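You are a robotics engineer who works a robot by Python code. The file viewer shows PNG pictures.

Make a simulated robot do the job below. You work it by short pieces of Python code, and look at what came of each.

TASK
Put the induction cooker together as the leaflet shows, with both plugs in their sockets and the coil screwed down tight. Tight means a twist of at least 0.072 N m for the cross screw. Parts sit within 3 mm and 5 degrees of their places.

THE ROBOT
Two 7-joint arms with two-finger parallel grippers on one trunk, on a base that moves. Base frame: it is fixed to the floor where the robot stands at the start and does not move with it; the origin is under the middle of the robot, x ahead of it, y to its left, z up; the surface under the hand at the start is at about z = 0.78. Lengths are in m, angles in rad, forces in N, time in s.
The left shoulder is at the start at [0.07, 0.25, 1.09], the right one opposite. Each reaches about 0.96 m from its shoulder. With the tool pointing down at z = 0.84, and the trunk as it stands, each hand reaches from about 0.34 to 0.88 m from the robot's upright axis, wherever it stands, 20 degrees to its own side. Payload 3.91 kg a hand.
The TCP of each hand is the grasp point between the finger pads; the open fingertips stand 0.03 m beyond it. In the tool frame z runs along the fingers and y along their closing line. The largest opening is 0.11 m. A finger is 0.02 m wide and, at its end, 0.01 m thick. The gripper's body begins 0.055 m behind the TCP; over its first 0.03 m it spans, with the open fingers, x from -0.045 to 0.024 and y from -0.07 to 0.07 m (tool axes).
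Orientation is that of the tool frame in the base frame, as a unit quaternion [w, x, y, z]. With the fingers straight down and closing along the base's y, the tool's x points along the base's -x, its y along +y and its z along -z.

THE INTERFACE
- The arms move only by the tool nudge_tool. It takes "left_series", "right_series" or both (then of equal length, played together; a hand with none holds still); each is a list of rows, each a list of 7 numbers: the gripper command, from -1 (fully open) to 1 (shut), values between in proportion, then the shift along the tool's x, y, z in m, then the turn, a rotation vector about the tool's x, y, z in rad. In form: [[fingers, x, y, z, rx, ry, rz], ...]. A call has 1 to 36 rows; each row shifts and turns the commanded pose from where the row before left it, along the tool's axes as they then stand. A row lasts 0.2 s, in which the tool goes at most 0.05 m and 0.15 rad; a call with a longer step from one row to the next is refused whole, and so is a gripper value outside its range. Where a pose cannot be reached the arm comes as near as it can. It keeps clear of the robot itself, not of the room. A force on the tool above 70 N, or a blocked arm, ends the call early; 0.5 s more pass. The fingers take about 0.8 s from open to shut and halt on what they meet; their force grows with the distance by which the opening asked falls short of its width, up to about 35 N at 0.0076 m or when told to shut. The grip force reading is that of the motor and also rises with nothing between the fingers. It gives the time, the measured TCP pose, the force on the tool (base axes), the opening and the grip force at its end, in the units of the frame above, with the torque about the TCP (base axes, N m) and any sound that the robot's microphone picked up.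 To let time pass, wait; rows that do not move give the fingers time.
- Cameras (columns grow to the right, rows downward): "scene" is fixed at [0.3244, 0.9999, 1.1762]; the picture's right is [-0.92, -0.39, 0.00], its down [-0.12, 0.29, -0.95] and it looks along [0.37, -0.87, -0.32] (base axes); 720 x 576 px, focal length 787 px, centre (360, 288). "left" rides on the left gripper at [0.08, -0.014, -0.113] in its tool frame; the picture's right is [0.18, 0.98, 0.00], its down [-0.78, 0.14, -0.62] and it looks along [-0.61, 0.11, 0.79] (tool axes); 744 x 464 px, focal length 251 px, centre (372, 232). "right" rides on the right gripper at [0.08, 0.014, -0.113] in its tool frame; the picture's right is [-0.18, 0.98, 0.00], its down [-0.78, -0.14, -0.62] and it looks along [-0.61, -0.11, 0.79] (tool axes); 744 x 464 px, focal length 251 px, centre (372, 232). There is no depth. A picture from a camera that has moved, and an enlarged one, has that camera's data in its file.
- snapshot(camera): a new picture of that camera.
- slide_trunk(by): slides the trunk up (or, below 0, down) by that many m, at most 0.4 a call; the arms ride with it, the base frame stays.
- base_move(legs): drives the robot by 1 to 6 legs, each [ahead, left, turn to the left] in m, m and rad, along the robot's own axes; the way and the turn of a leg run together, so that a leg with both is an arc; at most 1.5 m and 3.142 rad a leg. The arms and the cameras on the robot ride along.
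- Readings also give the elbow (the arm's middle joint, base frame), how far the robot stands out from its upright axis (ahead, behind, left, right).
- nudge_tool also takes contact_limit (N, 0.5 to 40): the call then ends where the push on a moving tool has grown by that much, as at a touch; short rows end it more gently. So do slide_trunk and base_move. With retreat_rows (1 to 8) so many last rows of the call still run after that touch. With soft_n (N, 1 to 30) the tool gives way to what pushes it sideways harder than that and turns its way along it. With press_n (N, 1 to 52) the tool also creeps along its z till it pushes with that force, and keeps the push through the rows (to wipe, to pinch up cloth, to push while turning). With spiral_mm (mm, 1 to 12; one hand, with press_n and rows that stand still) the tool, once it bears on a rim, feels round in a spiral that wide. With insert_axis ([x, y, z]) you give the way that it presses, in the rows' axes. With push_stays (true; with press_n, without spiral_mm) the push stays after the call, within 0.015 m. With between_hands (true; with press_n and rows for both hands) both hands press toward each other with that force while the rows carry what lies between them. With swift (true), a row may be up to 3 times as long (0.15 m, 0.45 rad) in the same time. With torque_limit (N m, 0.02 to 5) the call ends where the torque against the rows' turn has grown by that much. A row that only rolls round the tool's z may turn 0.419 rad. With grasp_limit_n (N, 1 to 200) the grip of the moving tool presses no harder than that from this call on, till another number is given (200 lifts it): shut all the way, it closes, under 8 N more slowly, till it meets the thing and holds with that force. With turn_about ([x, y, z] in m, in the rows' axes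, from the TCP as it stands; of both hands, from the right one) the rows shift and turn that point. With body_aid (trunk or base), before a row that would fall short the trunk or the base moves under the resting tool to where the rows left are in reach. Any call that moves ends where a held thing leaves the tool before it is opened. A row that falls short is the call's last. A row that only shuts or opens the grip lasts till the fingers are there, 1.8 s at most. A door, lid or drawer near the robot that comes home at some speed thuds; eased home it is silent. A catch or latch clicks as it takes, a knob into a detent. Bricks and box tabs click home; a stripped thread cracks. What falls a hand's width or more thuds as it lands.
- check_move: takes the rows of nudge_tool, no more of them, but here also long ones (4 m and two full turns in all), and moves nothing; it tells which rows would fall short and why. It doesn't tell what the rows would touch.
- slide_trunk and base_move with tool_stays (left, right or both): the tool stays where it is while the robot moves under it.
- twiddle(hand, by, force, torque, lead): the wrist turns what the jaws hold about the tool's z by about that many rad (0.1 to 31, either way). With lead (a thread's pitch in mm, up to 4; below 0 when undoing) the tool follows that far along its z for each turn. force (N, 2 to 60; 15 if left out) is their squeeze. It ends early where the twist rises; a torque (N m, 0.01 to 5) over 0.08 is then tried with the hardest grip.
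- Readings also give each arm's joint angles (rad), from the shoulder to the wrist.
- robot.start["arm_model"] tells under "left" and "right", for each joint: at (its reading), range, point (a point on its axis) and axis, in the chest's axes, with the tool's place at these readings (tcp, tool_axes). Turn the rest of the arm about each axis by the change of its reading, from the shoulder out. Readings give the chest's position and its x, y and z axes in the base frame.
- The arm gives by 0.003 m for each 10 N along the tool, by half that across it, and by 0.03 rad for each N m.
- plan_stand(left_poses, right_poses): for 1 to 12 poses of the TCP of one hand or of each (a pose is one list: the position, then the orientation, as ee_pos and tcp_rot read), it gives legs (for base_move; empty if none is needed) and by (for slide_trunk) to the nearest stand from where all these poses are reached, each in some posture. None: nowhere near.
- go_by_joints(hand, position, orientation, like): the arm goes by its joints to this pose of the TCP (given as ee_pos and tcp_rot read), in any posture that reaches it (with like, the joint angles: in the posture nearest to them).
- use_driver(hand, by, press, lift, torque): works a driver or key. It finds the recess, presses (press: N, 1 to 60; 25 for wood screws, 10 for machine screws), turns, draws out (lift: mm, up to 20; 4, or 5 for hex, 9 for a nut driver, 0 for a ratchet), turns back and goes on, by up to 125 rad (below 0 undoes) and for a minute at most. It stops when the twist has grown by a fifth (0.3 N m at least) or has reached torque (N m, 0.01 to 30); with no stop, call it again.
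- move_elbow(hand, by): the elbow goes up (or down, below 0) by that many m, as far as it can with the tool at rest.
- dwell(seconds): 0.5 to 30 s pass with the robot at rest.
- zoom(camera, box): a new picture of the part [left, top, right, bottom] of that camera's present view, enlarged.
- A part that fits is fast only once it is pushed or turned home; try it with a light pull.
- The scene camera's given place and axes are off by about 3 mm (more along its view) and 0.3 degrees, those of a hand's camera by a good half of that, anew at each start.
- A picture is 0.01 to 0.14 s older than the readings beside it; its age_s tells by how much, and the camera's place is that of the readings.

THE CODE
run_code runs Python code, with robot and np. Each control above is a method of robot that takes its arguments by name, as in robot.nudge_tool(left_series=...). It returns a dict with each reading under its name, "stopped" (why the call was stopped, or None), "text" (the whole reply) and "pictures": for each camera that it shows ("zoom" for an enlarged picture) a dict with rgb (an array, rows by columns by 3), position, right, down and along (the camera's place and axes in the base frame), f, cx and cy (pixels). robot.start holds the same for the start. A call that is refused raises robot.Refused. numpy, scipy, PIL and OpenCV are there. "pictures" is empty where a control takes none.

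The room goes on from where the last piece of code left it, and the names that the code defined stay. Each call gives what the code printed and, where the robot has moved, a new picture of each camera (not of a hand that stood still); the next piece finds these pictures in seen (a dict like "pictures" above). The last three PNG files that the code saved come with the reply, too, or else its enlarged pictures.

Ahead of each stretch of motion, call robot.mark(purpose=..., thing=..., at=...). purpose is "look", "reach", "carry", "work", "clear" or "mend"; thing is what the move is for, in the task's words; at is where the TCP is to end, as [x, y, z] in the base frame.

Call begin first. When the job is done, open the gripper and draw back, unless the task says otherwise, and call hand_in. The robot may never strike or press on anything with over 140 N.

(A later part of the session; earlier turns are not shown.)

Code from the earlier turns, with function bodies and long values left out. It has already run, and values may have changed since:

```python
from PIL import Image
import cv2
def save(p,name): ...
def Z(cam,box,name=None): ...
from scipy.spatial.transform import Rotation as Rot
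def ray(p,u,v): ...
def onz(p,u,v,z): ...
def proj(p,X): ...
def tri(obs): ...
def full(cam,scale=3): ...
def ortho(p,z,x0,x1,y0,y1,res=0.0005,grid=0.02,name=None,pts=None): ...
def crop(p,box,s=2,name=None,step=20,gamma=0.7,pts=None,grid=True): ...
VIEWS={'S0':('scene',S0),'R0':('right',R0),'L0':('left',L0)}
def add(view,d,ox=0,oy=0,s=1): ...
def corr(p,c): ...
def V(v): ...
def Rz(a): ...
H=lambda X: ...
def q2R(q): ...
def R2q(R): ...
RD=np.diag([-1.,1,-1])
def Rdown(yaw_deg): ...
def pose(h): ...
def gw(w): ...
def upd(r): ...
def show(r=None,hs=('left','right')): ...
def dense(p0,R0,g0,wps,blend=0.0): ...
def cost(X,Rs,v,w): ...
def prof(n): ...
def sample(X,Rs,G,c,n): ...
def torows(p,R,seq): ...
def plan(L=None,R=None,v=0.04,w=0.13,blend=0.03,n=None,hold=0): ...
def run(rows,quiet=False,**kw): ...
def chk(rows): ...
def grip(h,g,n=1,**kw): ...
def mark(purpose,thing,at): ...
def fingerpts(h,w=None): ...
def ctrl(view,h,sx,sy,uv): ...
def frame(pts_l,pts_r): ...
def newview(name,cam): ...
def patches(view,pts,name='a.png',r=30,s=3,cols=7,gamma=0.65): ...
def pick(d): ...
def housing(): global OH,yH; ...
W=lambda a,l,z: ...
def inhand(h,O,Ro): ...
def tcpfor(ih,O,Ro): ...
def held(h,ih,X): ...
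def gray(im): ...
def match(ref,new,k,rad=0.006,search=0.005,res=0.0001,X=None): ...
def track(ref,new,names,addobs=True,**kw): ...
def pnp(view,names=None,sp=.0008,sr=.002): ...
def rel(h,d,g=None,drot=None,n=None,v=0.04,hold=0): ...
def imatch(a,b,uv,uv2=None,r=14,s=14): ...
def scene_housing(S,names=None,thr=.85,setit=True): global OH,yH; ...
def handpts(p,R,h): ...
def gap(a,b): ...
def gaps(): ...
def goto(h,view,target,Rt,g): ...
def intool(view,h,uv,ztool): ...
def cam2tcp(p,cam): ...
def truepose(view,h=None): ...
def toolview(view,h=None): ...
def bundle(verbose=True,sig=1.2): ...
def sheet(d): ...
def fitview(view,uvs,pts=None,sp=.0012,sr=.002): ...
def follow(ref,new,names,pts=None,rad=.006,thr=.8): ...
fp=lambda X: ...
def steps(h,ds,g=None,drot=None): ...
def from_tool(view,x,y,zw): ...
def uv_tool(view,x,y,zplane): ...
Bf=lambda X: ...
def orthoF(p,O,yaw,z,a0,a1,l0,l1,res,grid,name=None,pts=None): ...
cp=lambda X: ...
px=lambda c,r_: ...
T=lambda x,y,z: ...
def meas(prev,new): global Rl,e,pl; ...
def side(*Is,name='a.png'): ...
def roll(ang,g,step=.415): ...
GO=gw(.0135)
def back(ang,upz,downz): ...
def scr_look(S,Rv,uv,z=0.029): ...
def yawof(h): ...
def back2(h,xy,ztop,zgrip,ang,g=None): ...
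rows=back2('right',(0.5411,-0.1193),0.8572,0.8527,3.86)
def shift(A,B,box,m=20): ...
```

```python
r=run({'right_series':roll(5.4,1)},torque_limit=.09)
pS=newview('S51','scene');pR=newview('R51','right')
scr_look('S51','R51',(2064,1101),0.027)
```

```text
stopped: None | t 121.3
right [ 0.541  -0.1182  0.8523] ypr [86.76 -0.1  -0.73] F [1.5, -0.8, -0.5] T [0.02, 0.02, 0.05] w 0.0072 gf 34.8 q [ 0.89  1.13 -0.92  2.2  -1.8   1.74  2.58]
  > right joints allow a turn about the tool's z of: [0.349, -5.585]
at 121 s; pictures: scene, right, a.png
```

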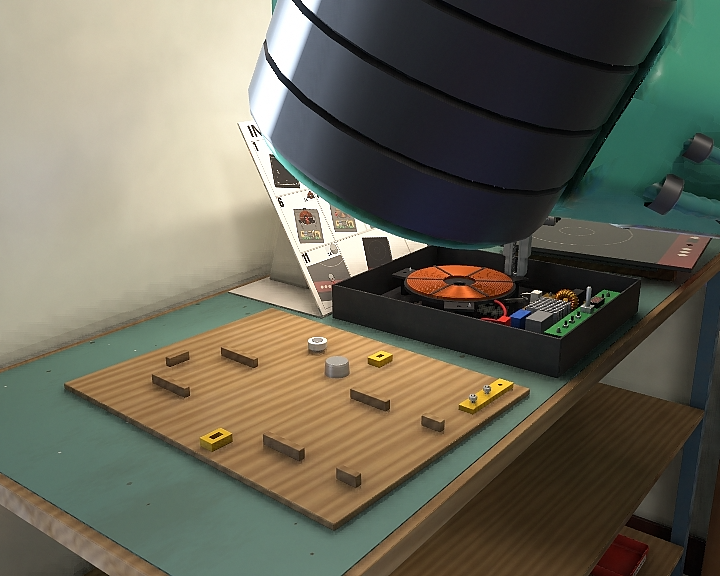

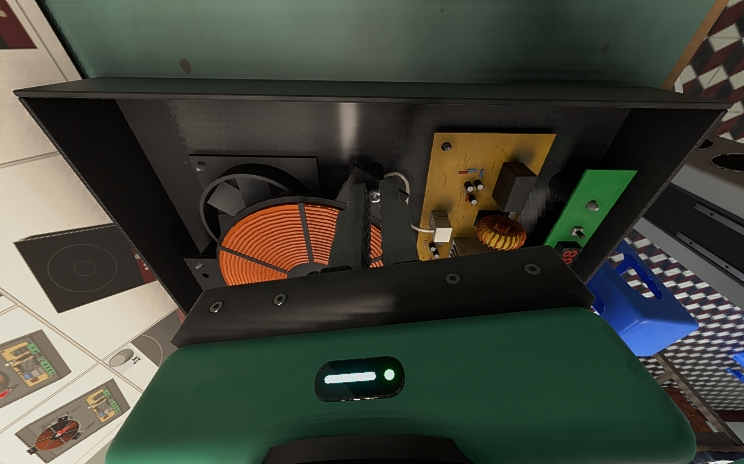

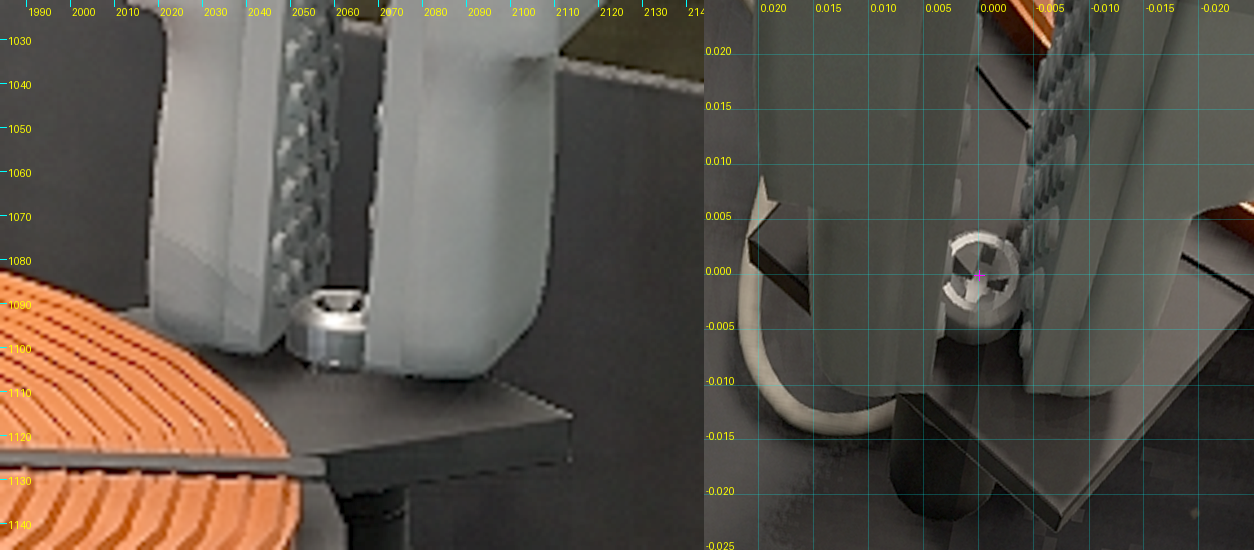

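```python
z=Z('scene',[500,262,534,289])
I=Image.fromarray(z['rgb']);print(I.size)
I=Image.fromarray((255*(z['rgb']/255.)**0.6).astype(np.uint8))
I.save('a.png')
A=crop(VIEWS['S46'][1],[2035,1070,2125,1135],7,None,step=5,gamma=.55);B=crop(VIEWS['S51'][1],[2035,1070,2125,1135],7,None,step=5,gamma=.55)
side(A,B,name='b.png')
```

```text
(720, 576)
at 121 s; pictures: a.png, b.png
```

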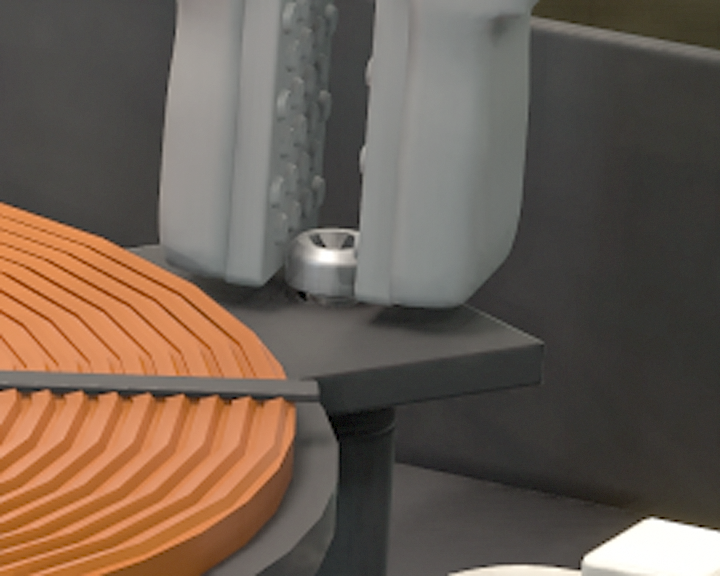

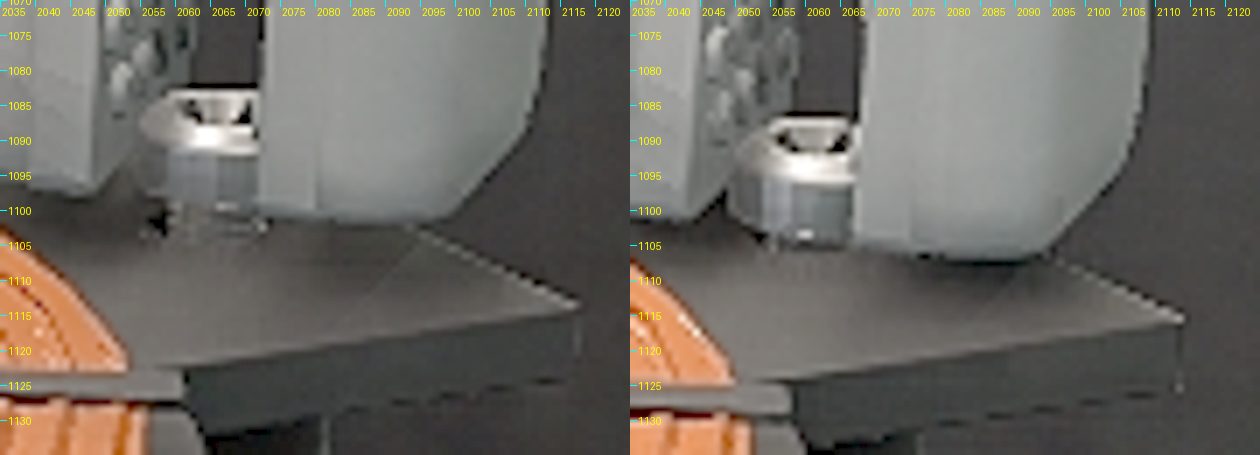

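```python
r=run({'right_series':back(5.4,0.004,0.004)})
pS=newview('S52','scene');pR=newview('R52','right')
scr_look('S52','R52',(2064,1101),0.027)
```

```text
stopped: None | t 125.2
right [ 0.5405 -0.1185  0.8528] ypr [36.73 -0.65 -0.22] F [-0.2, -0.4, -0.1] T [-0.01, -0.06, 0.02] w 0.0134 gf 0.0 q [ 1.06  1.17 -1.13  2.2  -1.75  1.65 -2.81]
  > right joints allow a turn about the tool's z of: [5.76, -0.175]
at 125 s; pictures: scene, right, a.png
```

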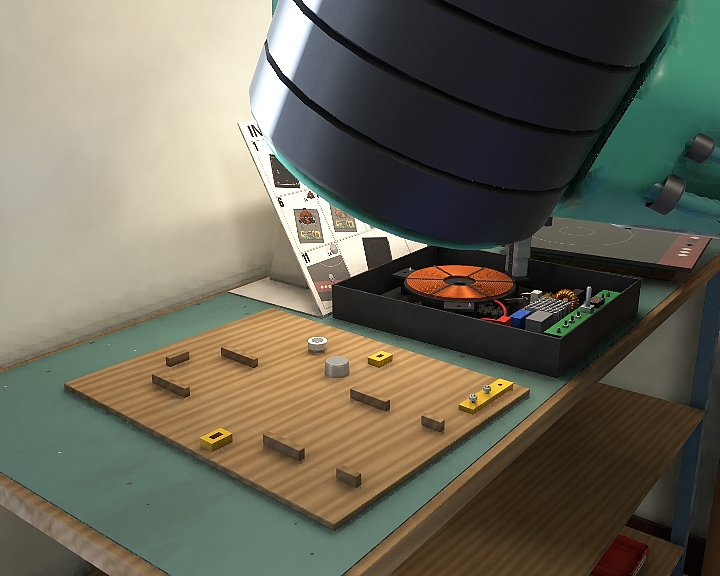

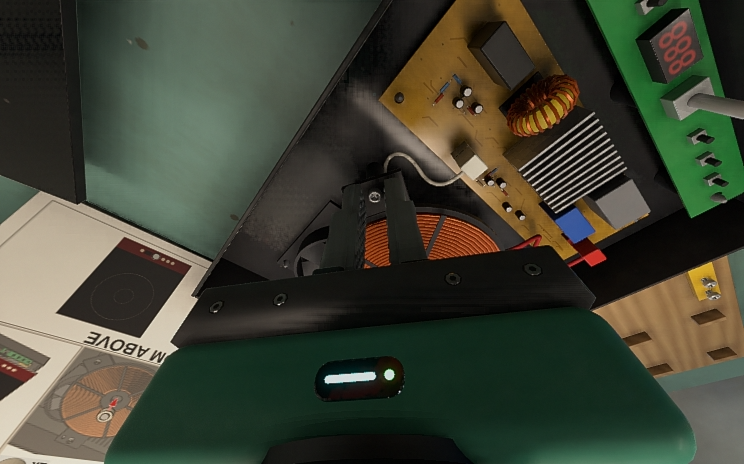

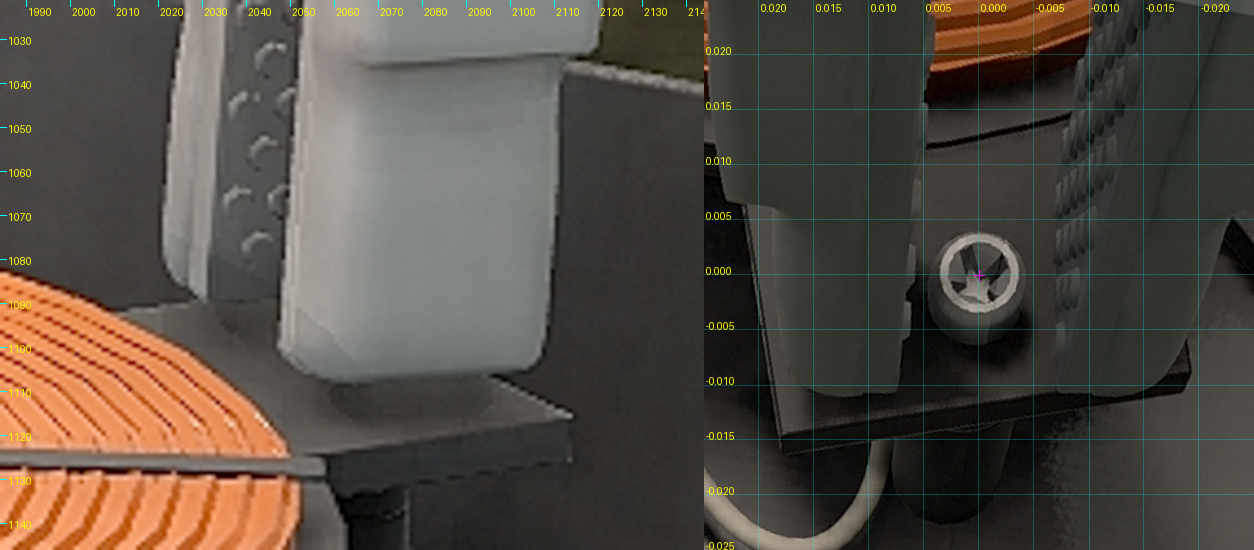

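```python
r=run({'right_series':[[1,0,0,0,0,0,0]]+roll(5.4,1)},torque_limit=.09)
pS=newview('S53','scene');pR=newview('R53','right')
scr_look('S53','R53',(2064,1101),0.027)
B=crop(VIEWS['S53'][1],[2035,1070,2125,1135],7,None,step=5,gamma=.55);A=crop(VIEWS['S51'][1],[2035,1070,2125,1135],7,None,step=5,gamma=.55)
side(A,B,name='b.png')
```

```text
stopped: None | t 128.9
right [ 0.5414 -0.1178  0.8533] ypr [86.84 -0.18 -0.48] F [-0.3, 0.1, 0.4] T [0.03, 0.0, 0.04] w 0.0072 gf 35.0 q [ 0.87  1.12 -0.9   2.19 -1.8   1.74  2.58]
  > right joints allow a turn about the tool's z of: [0.349, -5.585]
at 129 s; pictures: scene, right, a.png, b.png
```

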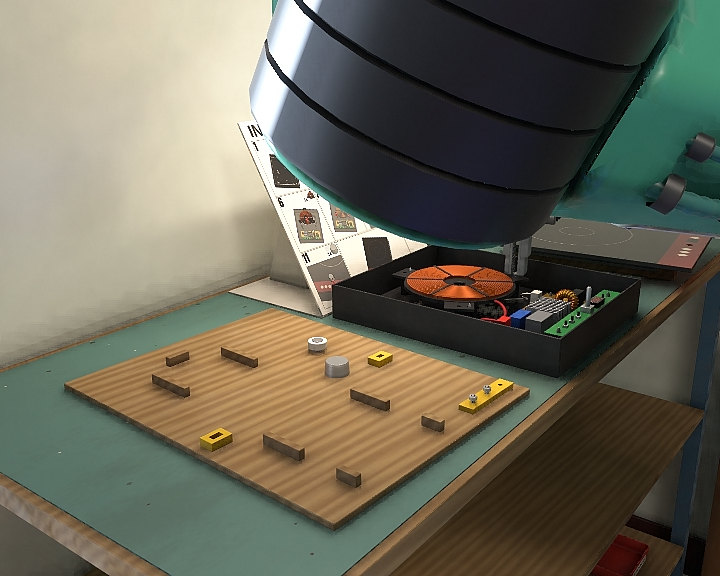

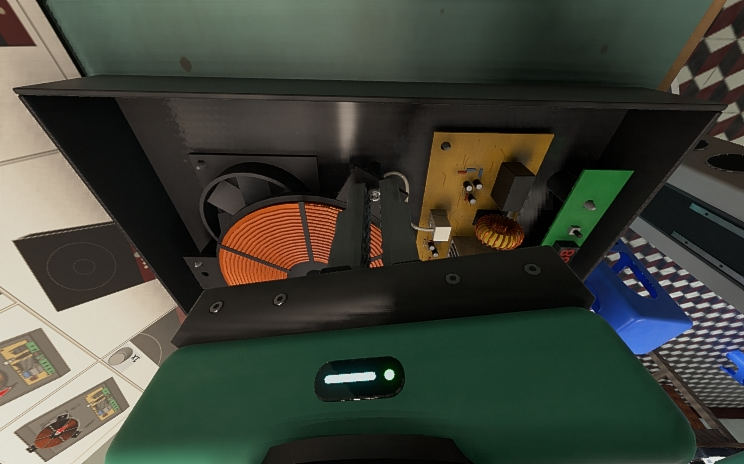

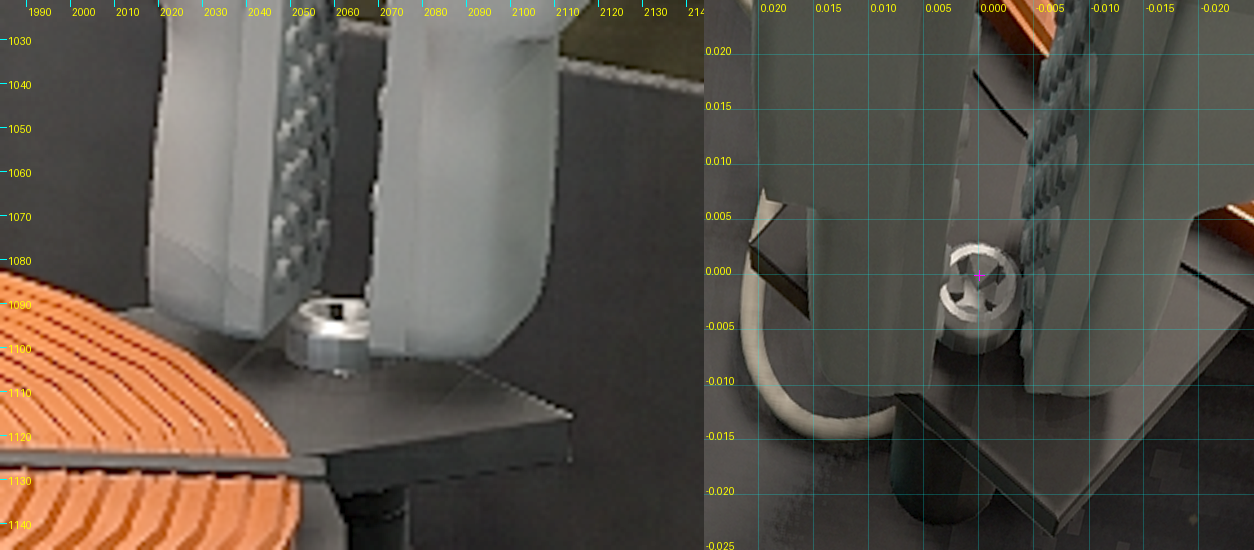

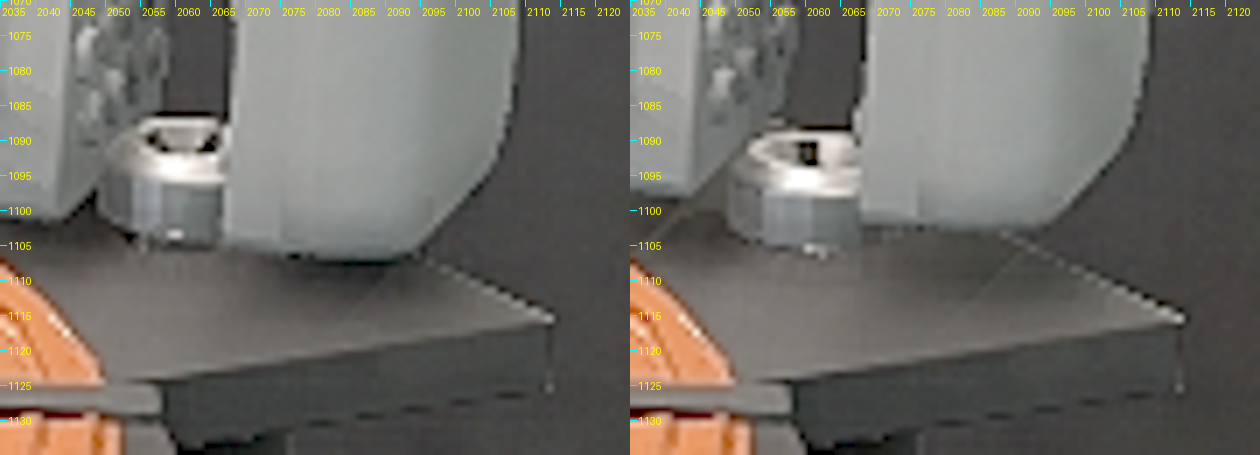

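```python
r=run({'right_series':back(5.4,0.003,0.0043)})
pS=newview('S54','scene');pR=newview('R54','right')
scr_look('S54','R54',(2064,1101),0.0275)
```

```text
stopped: None | t 133.0
right [ 0.5414 -0.119   0.8536] ypr [36.47 -0.94 -0.07] F [0.1, 0.0, 0.4] T [-0.01, 0.0, 0.01] w 0.0133 gf 0.1 q [ 1.05  1.17 -1.12  2.2  -1.76  1.64 -2.81]
  > right joints allow a turn about the tool's z of: [5.76, -0.175]
at 133 s; pictures: scene, right, a.png
```

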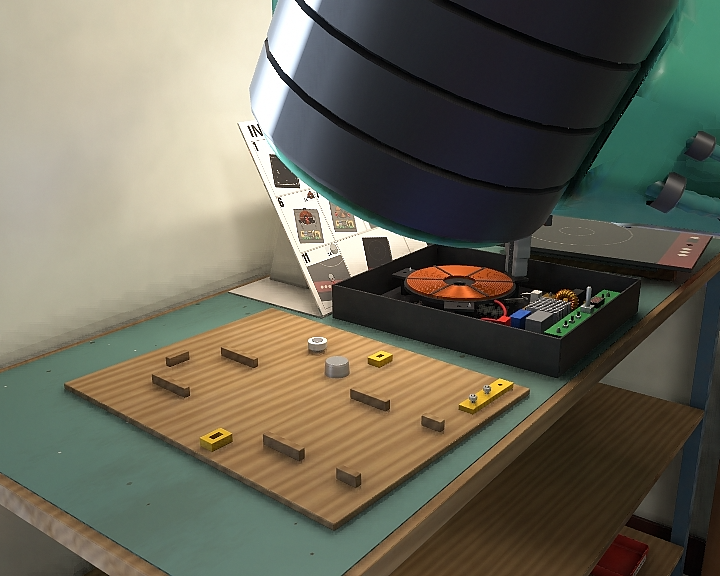

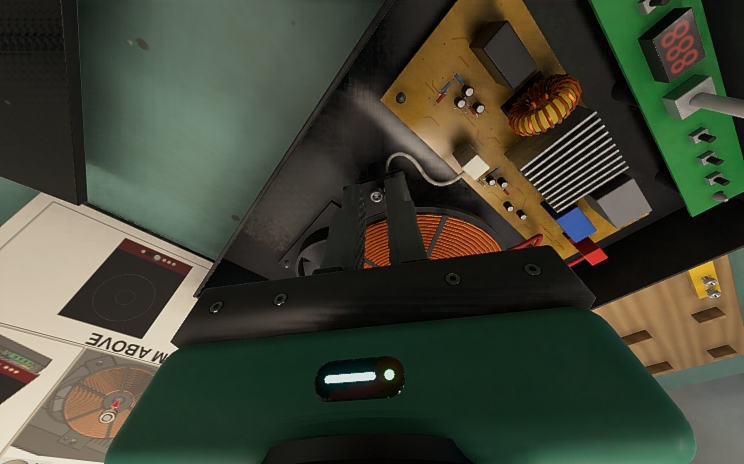

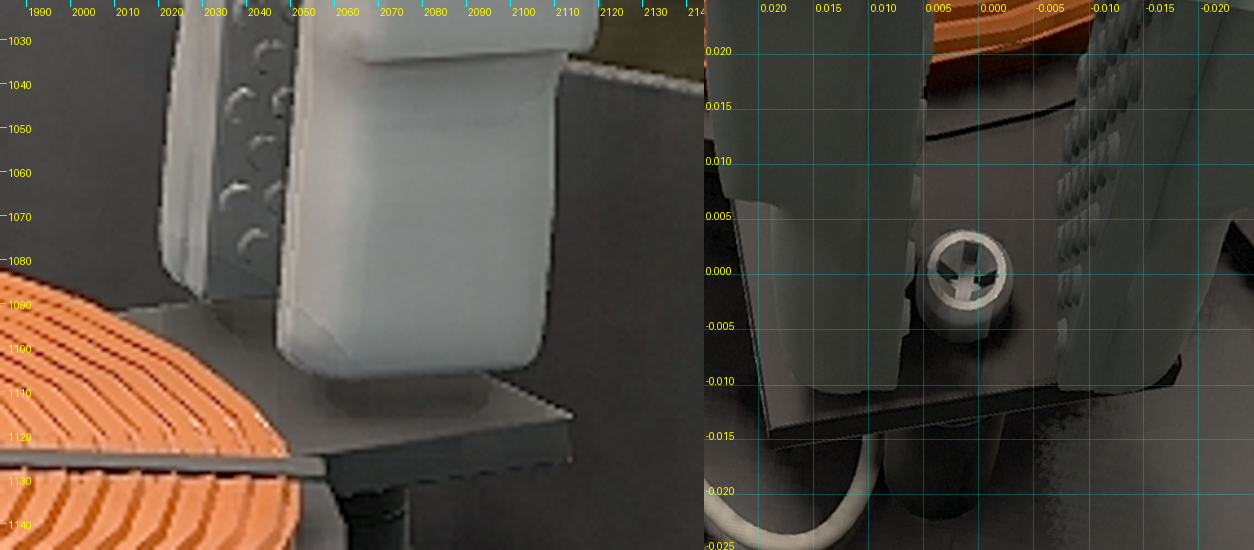

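```python
r=run({'right_series':[[GO,0,0.0008,0.0011,0,0,0],[1,0,0,0,0,0,0]]+roll(5.4,1)},torque_limit=.09)
pS=newview('S55','scene');pR=newview('R55','right')
scr_look('S55','R55',(2064,1101),0.0275)
B=crop(VIEWS['S55'][1],[2035,1070,2125,1135],7,None,step=5,gamma=.55);A=crop(VIEWS['S53'][1],[2035,1070,2125,1135],7,None,step=5,gamma=.55)
side(A,B,name='b.png')
```

```text
stopped: None | t 136.9
right [ 0.541  -0.1185  0.8503] ypr [87.08 -0.18 -0.64] F [2.3, -1.3, -0.3] T [-0.03, -0.02, -0.02] w 0.0073 gf 34.9 q [ 0.86  1.12 -0.89  2.2  -1.8   1.75  2.57]
  > right joints allow a turn about the tool's z of: [0.349, -5.585]
at 137 s; pictures: scene, right, a.png, b.png
```

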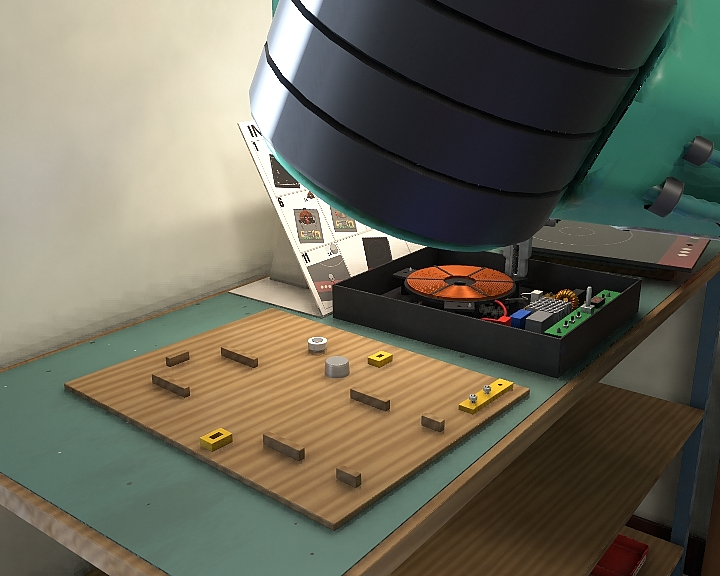

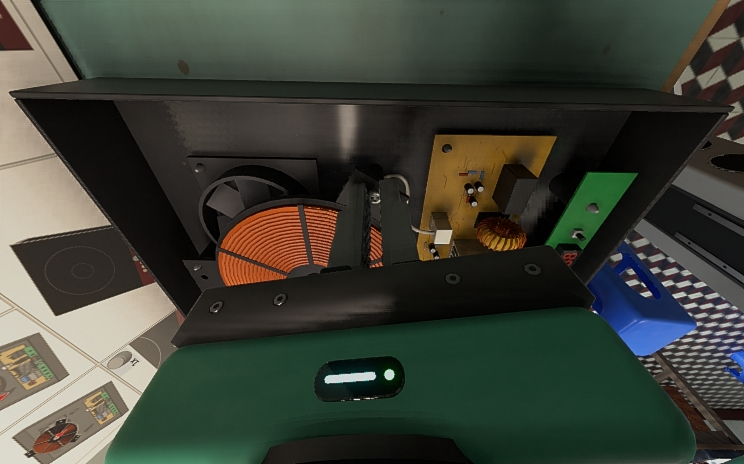

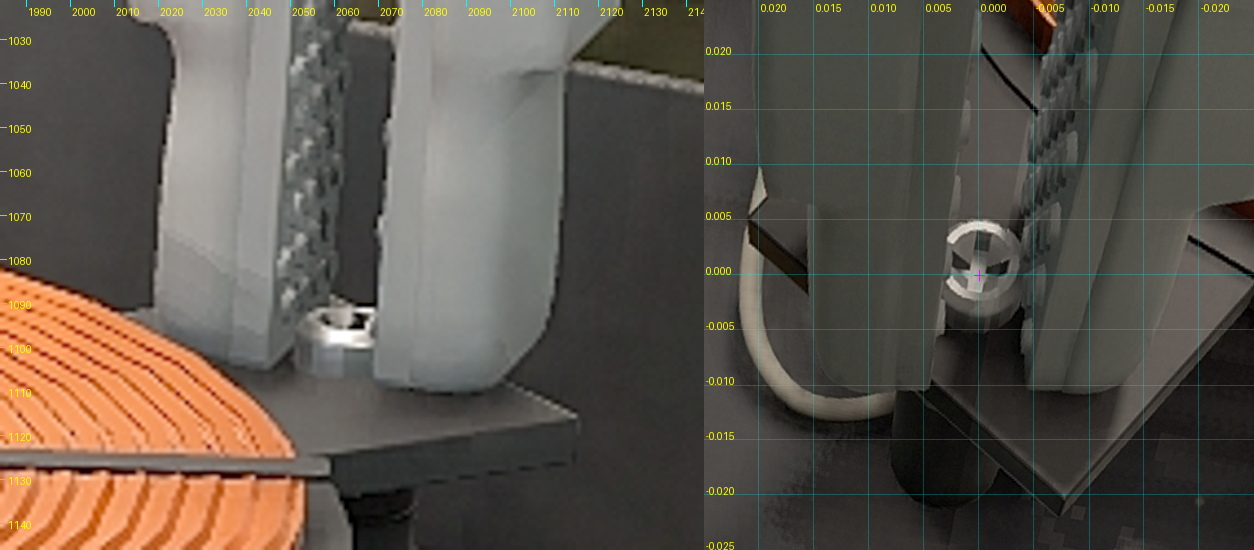

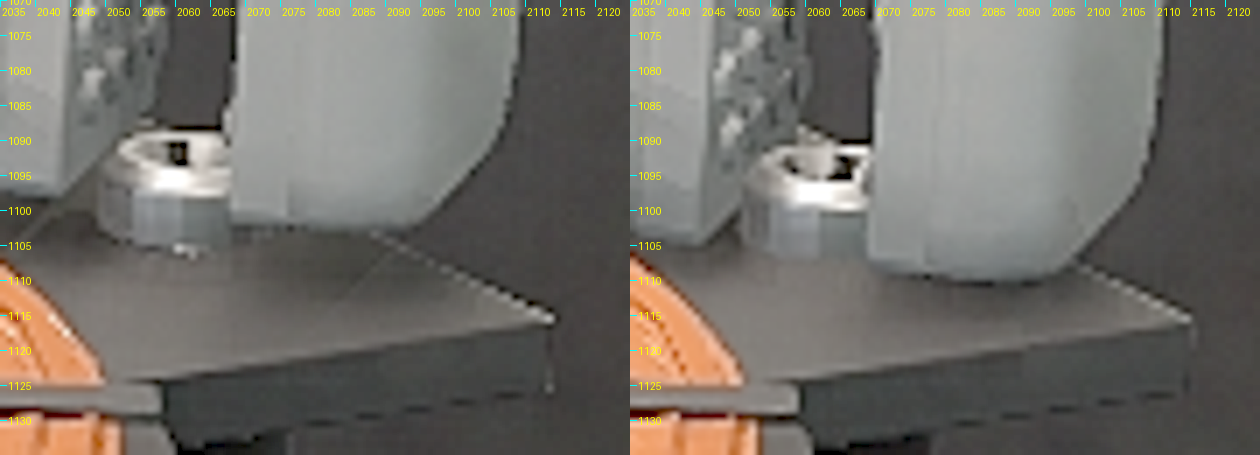

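```python
G1=gw(0.0108)
rows=[[G1,0,0,0,0,0,0],[G1,0,0,-0.006,0,0,0]]+roll(-5.4,GO)+[[GO,0,0,0.0048,0,0,0]]
r=run({'right_series':rows})
pS=newview('S56','scene');pR=newview('R56','right')
scr_look('S56','R56',(2064,1101),0.0275)
```

```text
stopped: None | t 140.9
right [ 0.5413 -0.1169  0.8541] ypr [36.73 -0.62 -0.33] F [0.1, 0.3, -0.2] T [-0.02, 0.01, 0.03] w 0.0135 gf 0.1 q [ 1.07  1.17 -1.14  2.2  -1.75  1.65 -2.8 ]
  > right joints allow a turn about the tool's z of: [5.76, -0.175]
at 141 s; pictures: scene, right, a.png
```

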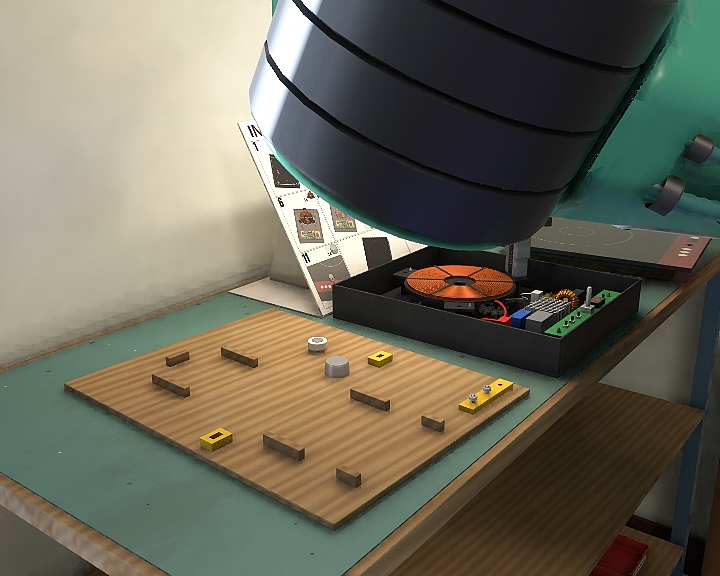

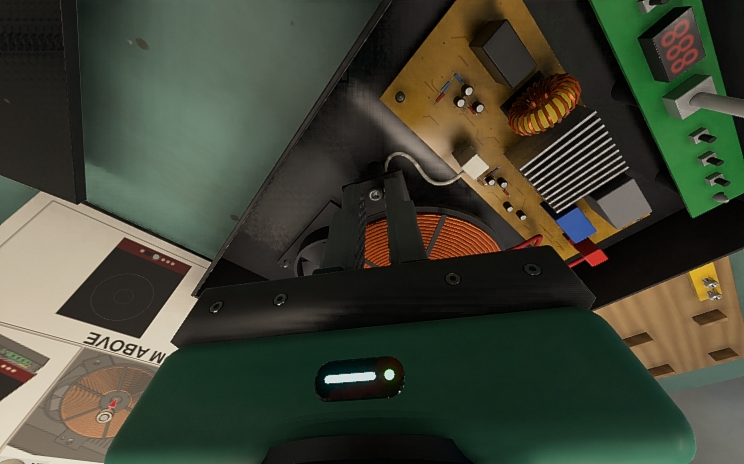

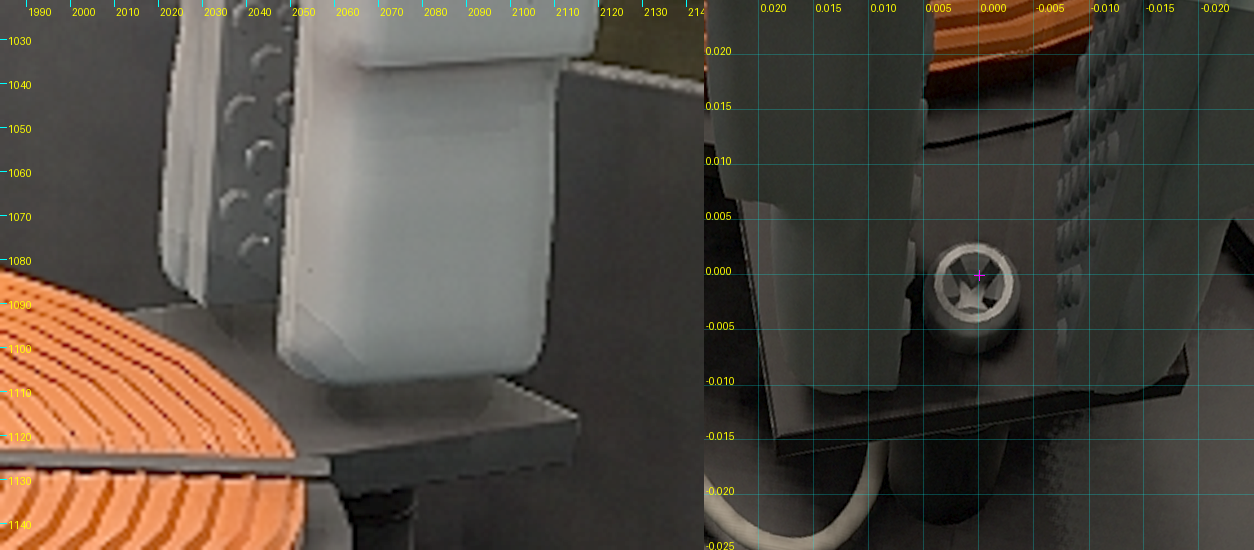

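```python
rows=[[GO,0,0.0004,0.0008,0,0,0],[1,0,0,0,0,0,0]]+[[1,0,0,0,0,0,a] for a in [.2,.35,.35,.3,.25,.2]+[.13]*26]
print(sum(x[6] for x in rows),len(rows))
r=run({'right_series':rows},torque_limit=.09)
pS=newview('S57','scene');pR=newview('R57','right')
scr_look('S57','R57',(2064,1101),0.0275)
```

```text
5.03 34
stopped: stopped in row 7 (right hand): the torque grew by the amount asked; the commanded pose is now the measured one | t 142.8
right [ 0.5402 -0.1168  0.852 ] ypr [-13.1   -0.23   0.03] F [-2.9, -1.0, 0.8] T [0.01, 0.08, 0.01] w 0.0074 gf 35.3 q [ 1.02  1.16 -1.09  2.2  -1.76  1.67 -1.94]
  > right joints allow a turn about the tool's z of: [5.061, -1.047]
  > stopped in row 7 (right hand): the torque grew by the amount asked; the commanded pose is now the measured one
at 143 s; pictures: scene, right, a.png
```

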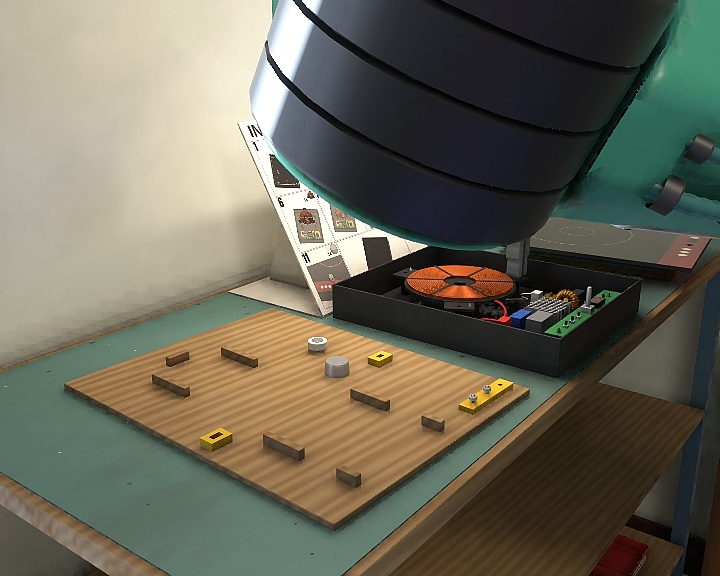

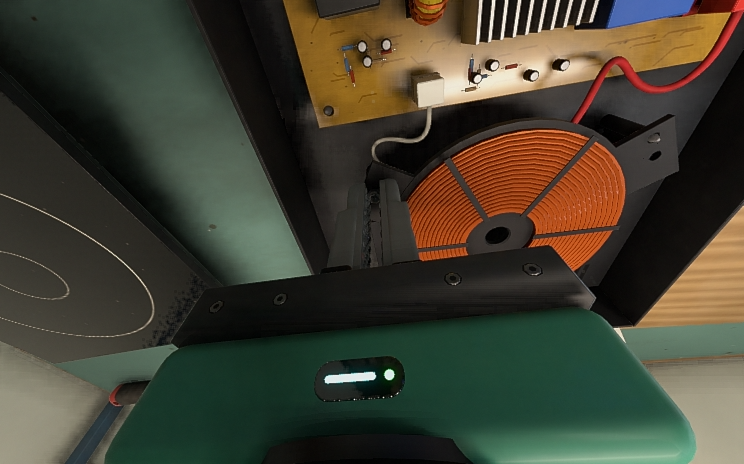

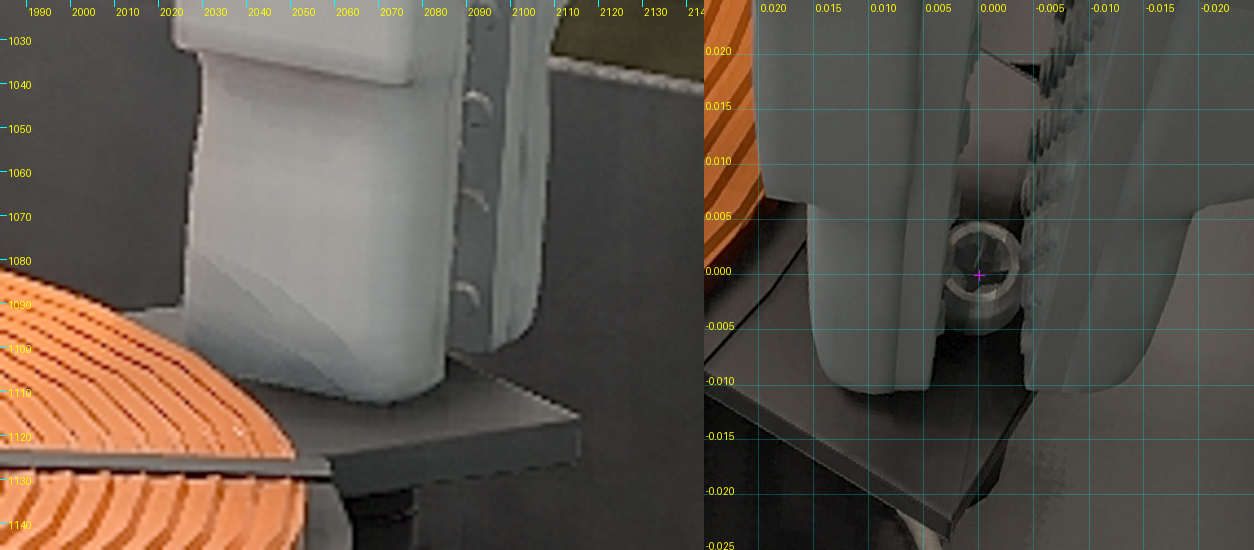

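```python
rows=[[1,0,0,0,0,0,a] for a in [.1]*10]
r=run({'right_series':rows},torque_limit=.09)
pS=newview('S58','scene');pR=newview('R58','right')
scr_look('S58','R58',(2064,1101),0.0275)
```

```text
stopped: stopped in row 3 (right hand): the torque grew by the amount asked; the commanded pose is now the measured one | t 143.7
right [ 0.5403 -0.1168  0.852 ] ypr [-18.53  -0.47  -0.04] F [0.1, -2.0, 0.3] T [-0.11, -0.05, -0.01] w 0.0071 gf 35.0 q [ 1.02  1.16 -1.08  2.2  -1.77  1.68 -1.84]
  > right joints allow a turn about the tool's z of: [4.887, -1.047]
  > stopped in row 3 (right hand): the torque grew by the amount asked; the commanded pose is now the measured one
at 144 s; pictures: scene, right, a.png
```

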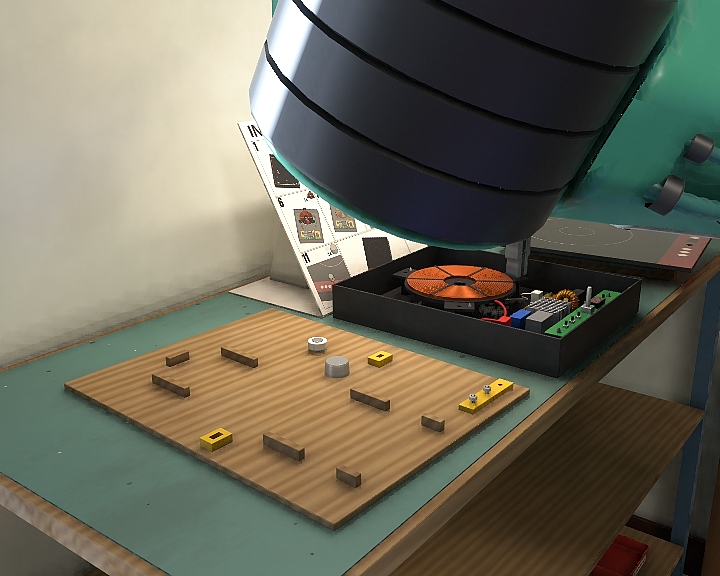

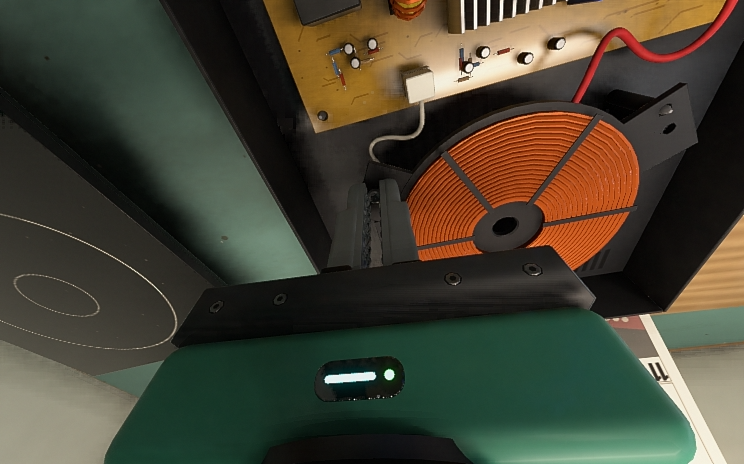

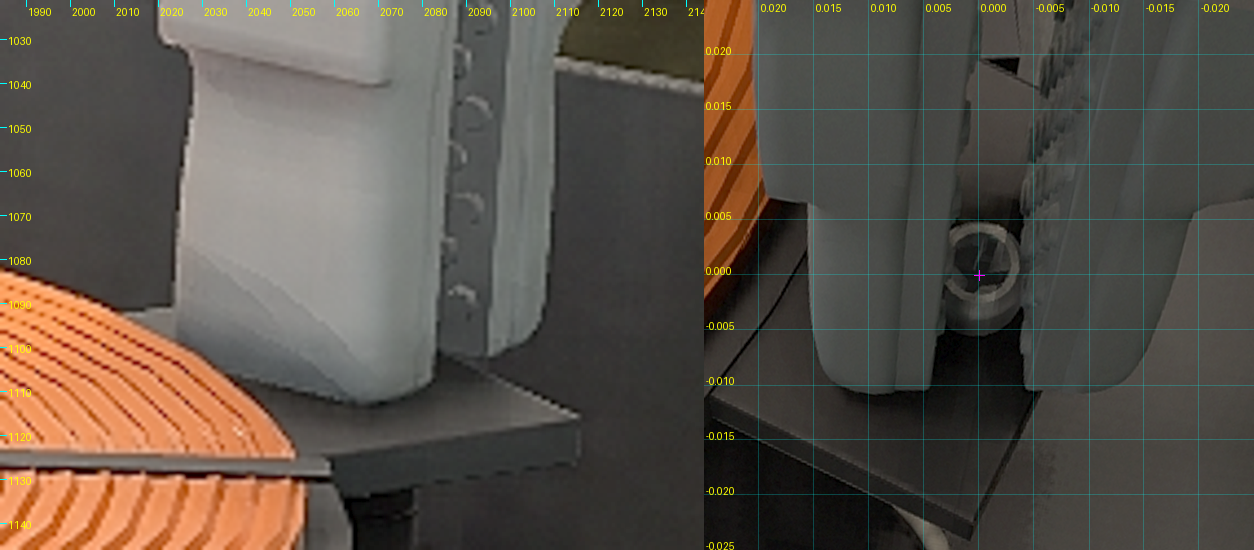

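```python
ang=np.radians(-18.5+118)
rows=[[G1,0,-0.0008,0,0,0,0],[G1,0,0,-0.006,0,0,0]]+roll(ang,GO)+[[GO,-0.0008*np.sin(ang)*-1,0.0008*np.cos(ang),0.0055,0,0,0]]
print(np.round(rows,4))
r=run({'right_series':rows})
pS=newview('S59','scene');pR=newview('R59','right')
scr_look('S59','R59',(2064,1101),0.0275)
```

```text
[[ 0.8036  0.     -0.0008  0.      0.      0.      0.    ]
 [ 0.8036  0.      0.     -0.006   0.      0.      0.    ]
 [ 0.7545  0.      0.      0.      0.      0.      0.1873]
 [ 0.7545  0.      0.      0.      0.      0.      0.3405]
 [ 0.7545  0.      0.      0.      0.      0.      0.3405]
 [ 0.7545  0.      0.      0.      0.      0.      0.3405]
 [ 0.7545  0.      0.      0.      0.      0.      0.3405]
 [ 0.7545  0.      0.      0.      0.      0.      0.1873]
 [ 0.7545  0.0008 -0.0001  0.0055  0.      0.      0.    ]]
stopped: None | t 146.0
right [ 0.5419 -0.1176  0.852 ] ypr [-117.9    -0.1     0.61] F [-0.1, -0.8, 0.6] T [-0.02, 0.0, 0.01] w 0.0134 gf 0.1 q [ 0.95  1.14 -1.    2.2  -1.79  1.71 -0.12]
  > right joints allow a turn about the tool's z of: [3.142, -2.793]
at 146 s; pictures: scene, right, a.png
```

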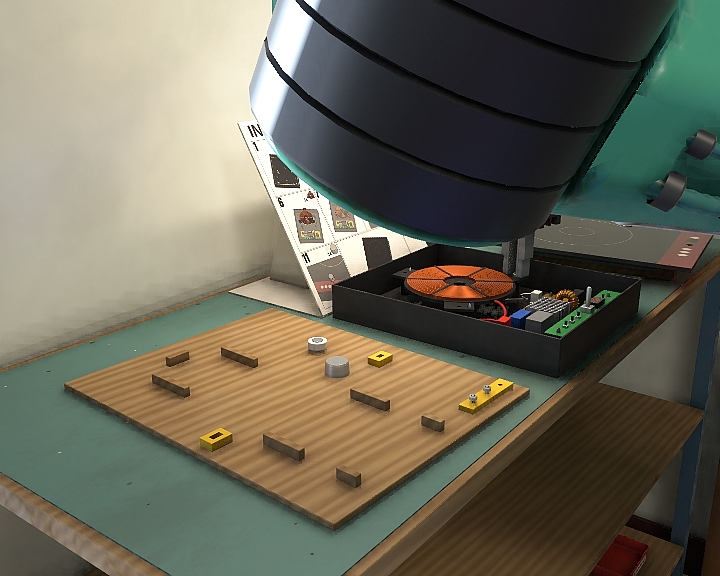

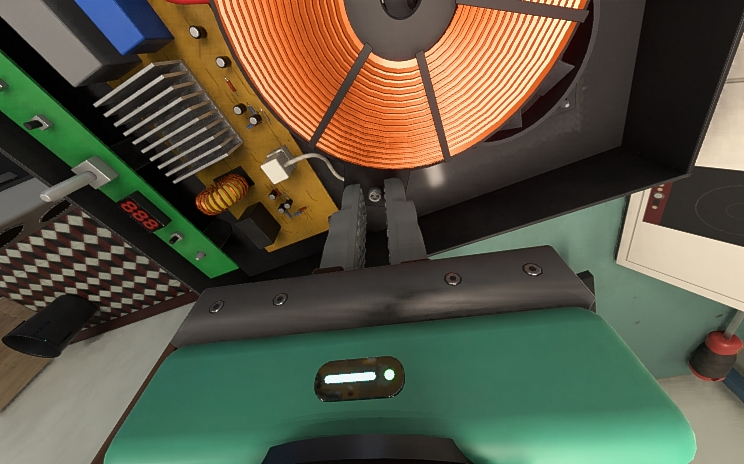

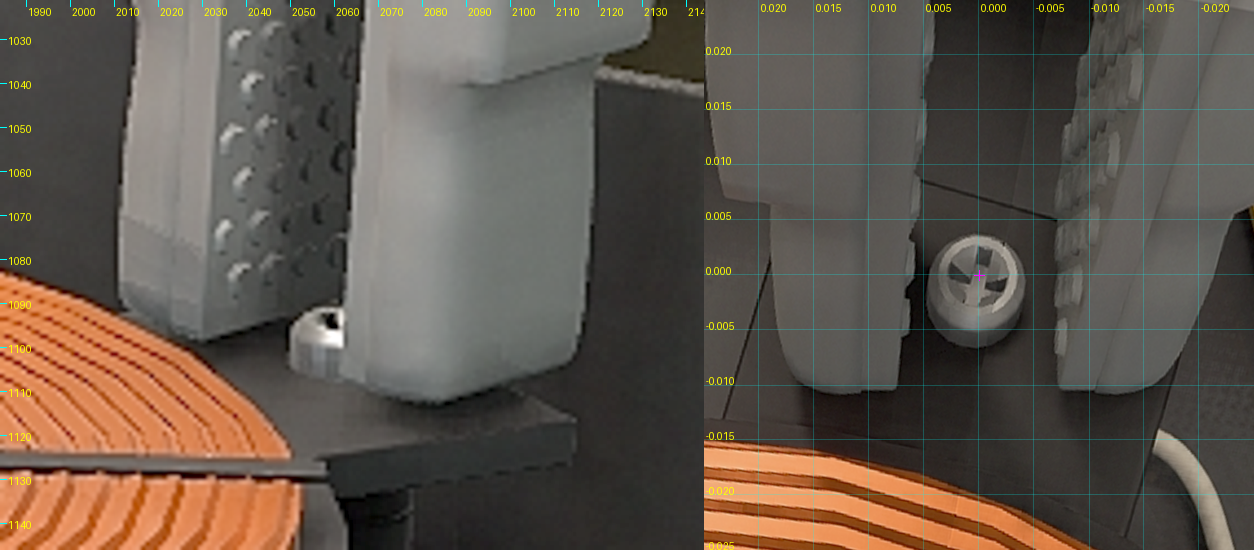

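```python
r=run({'right_series':[[1,0,0,0,0,0,0]]})
pR=newview('R60','right')
r=run({'right_series':[[1,0,0,0,0,0,0.05]]*6+[[1,0,0,0,0,0,0.08]]*6},torque_limit=.09)
pS=newview('S61','scene');pR=newview('R61','right')
scr_look('S61','R61',(2064,1101),0.0275)
def headpic(v,z=0.0275,r=0.008):return ortho(toolview(v),-z,-r,r,-r,r,2*r/400,None,None)
side(headpic('R59'),headpic('R60'),headpic('R61'),name='b.png')
```

```text
stopped: None | t 146.5
right [ 0.5417 -0.1175  0.8521] ypr [-117.9    -0.2     0.55] F [0.3, -0.9, 0.0] T [0.0, -0.01, 0.02] w 0.0073 gf 35.0 q [ 0.95  1.14 -1.    2.2  -1.79  1.71 -0.12]
  > right joints allow a turn about the tool's z of: [3.142, -2.793]
stopped: None | t 149.3
right [ 0.5414 -0.1185  0.8522] ypr [-162.39    0.26   -0.19] F [-1.8, 0.5, -0.4] T [-0.02, 0.04, 0.04] w 0.0074 gf 35.1 q [ 0.91  1.13 -0.95  2.19 -1.79  1.72  0.65]
  > right joints allow a turn about the tool's z of: [2.443, -3.665]
at 149 s; pictures: scene, right, a.png, b.png
```

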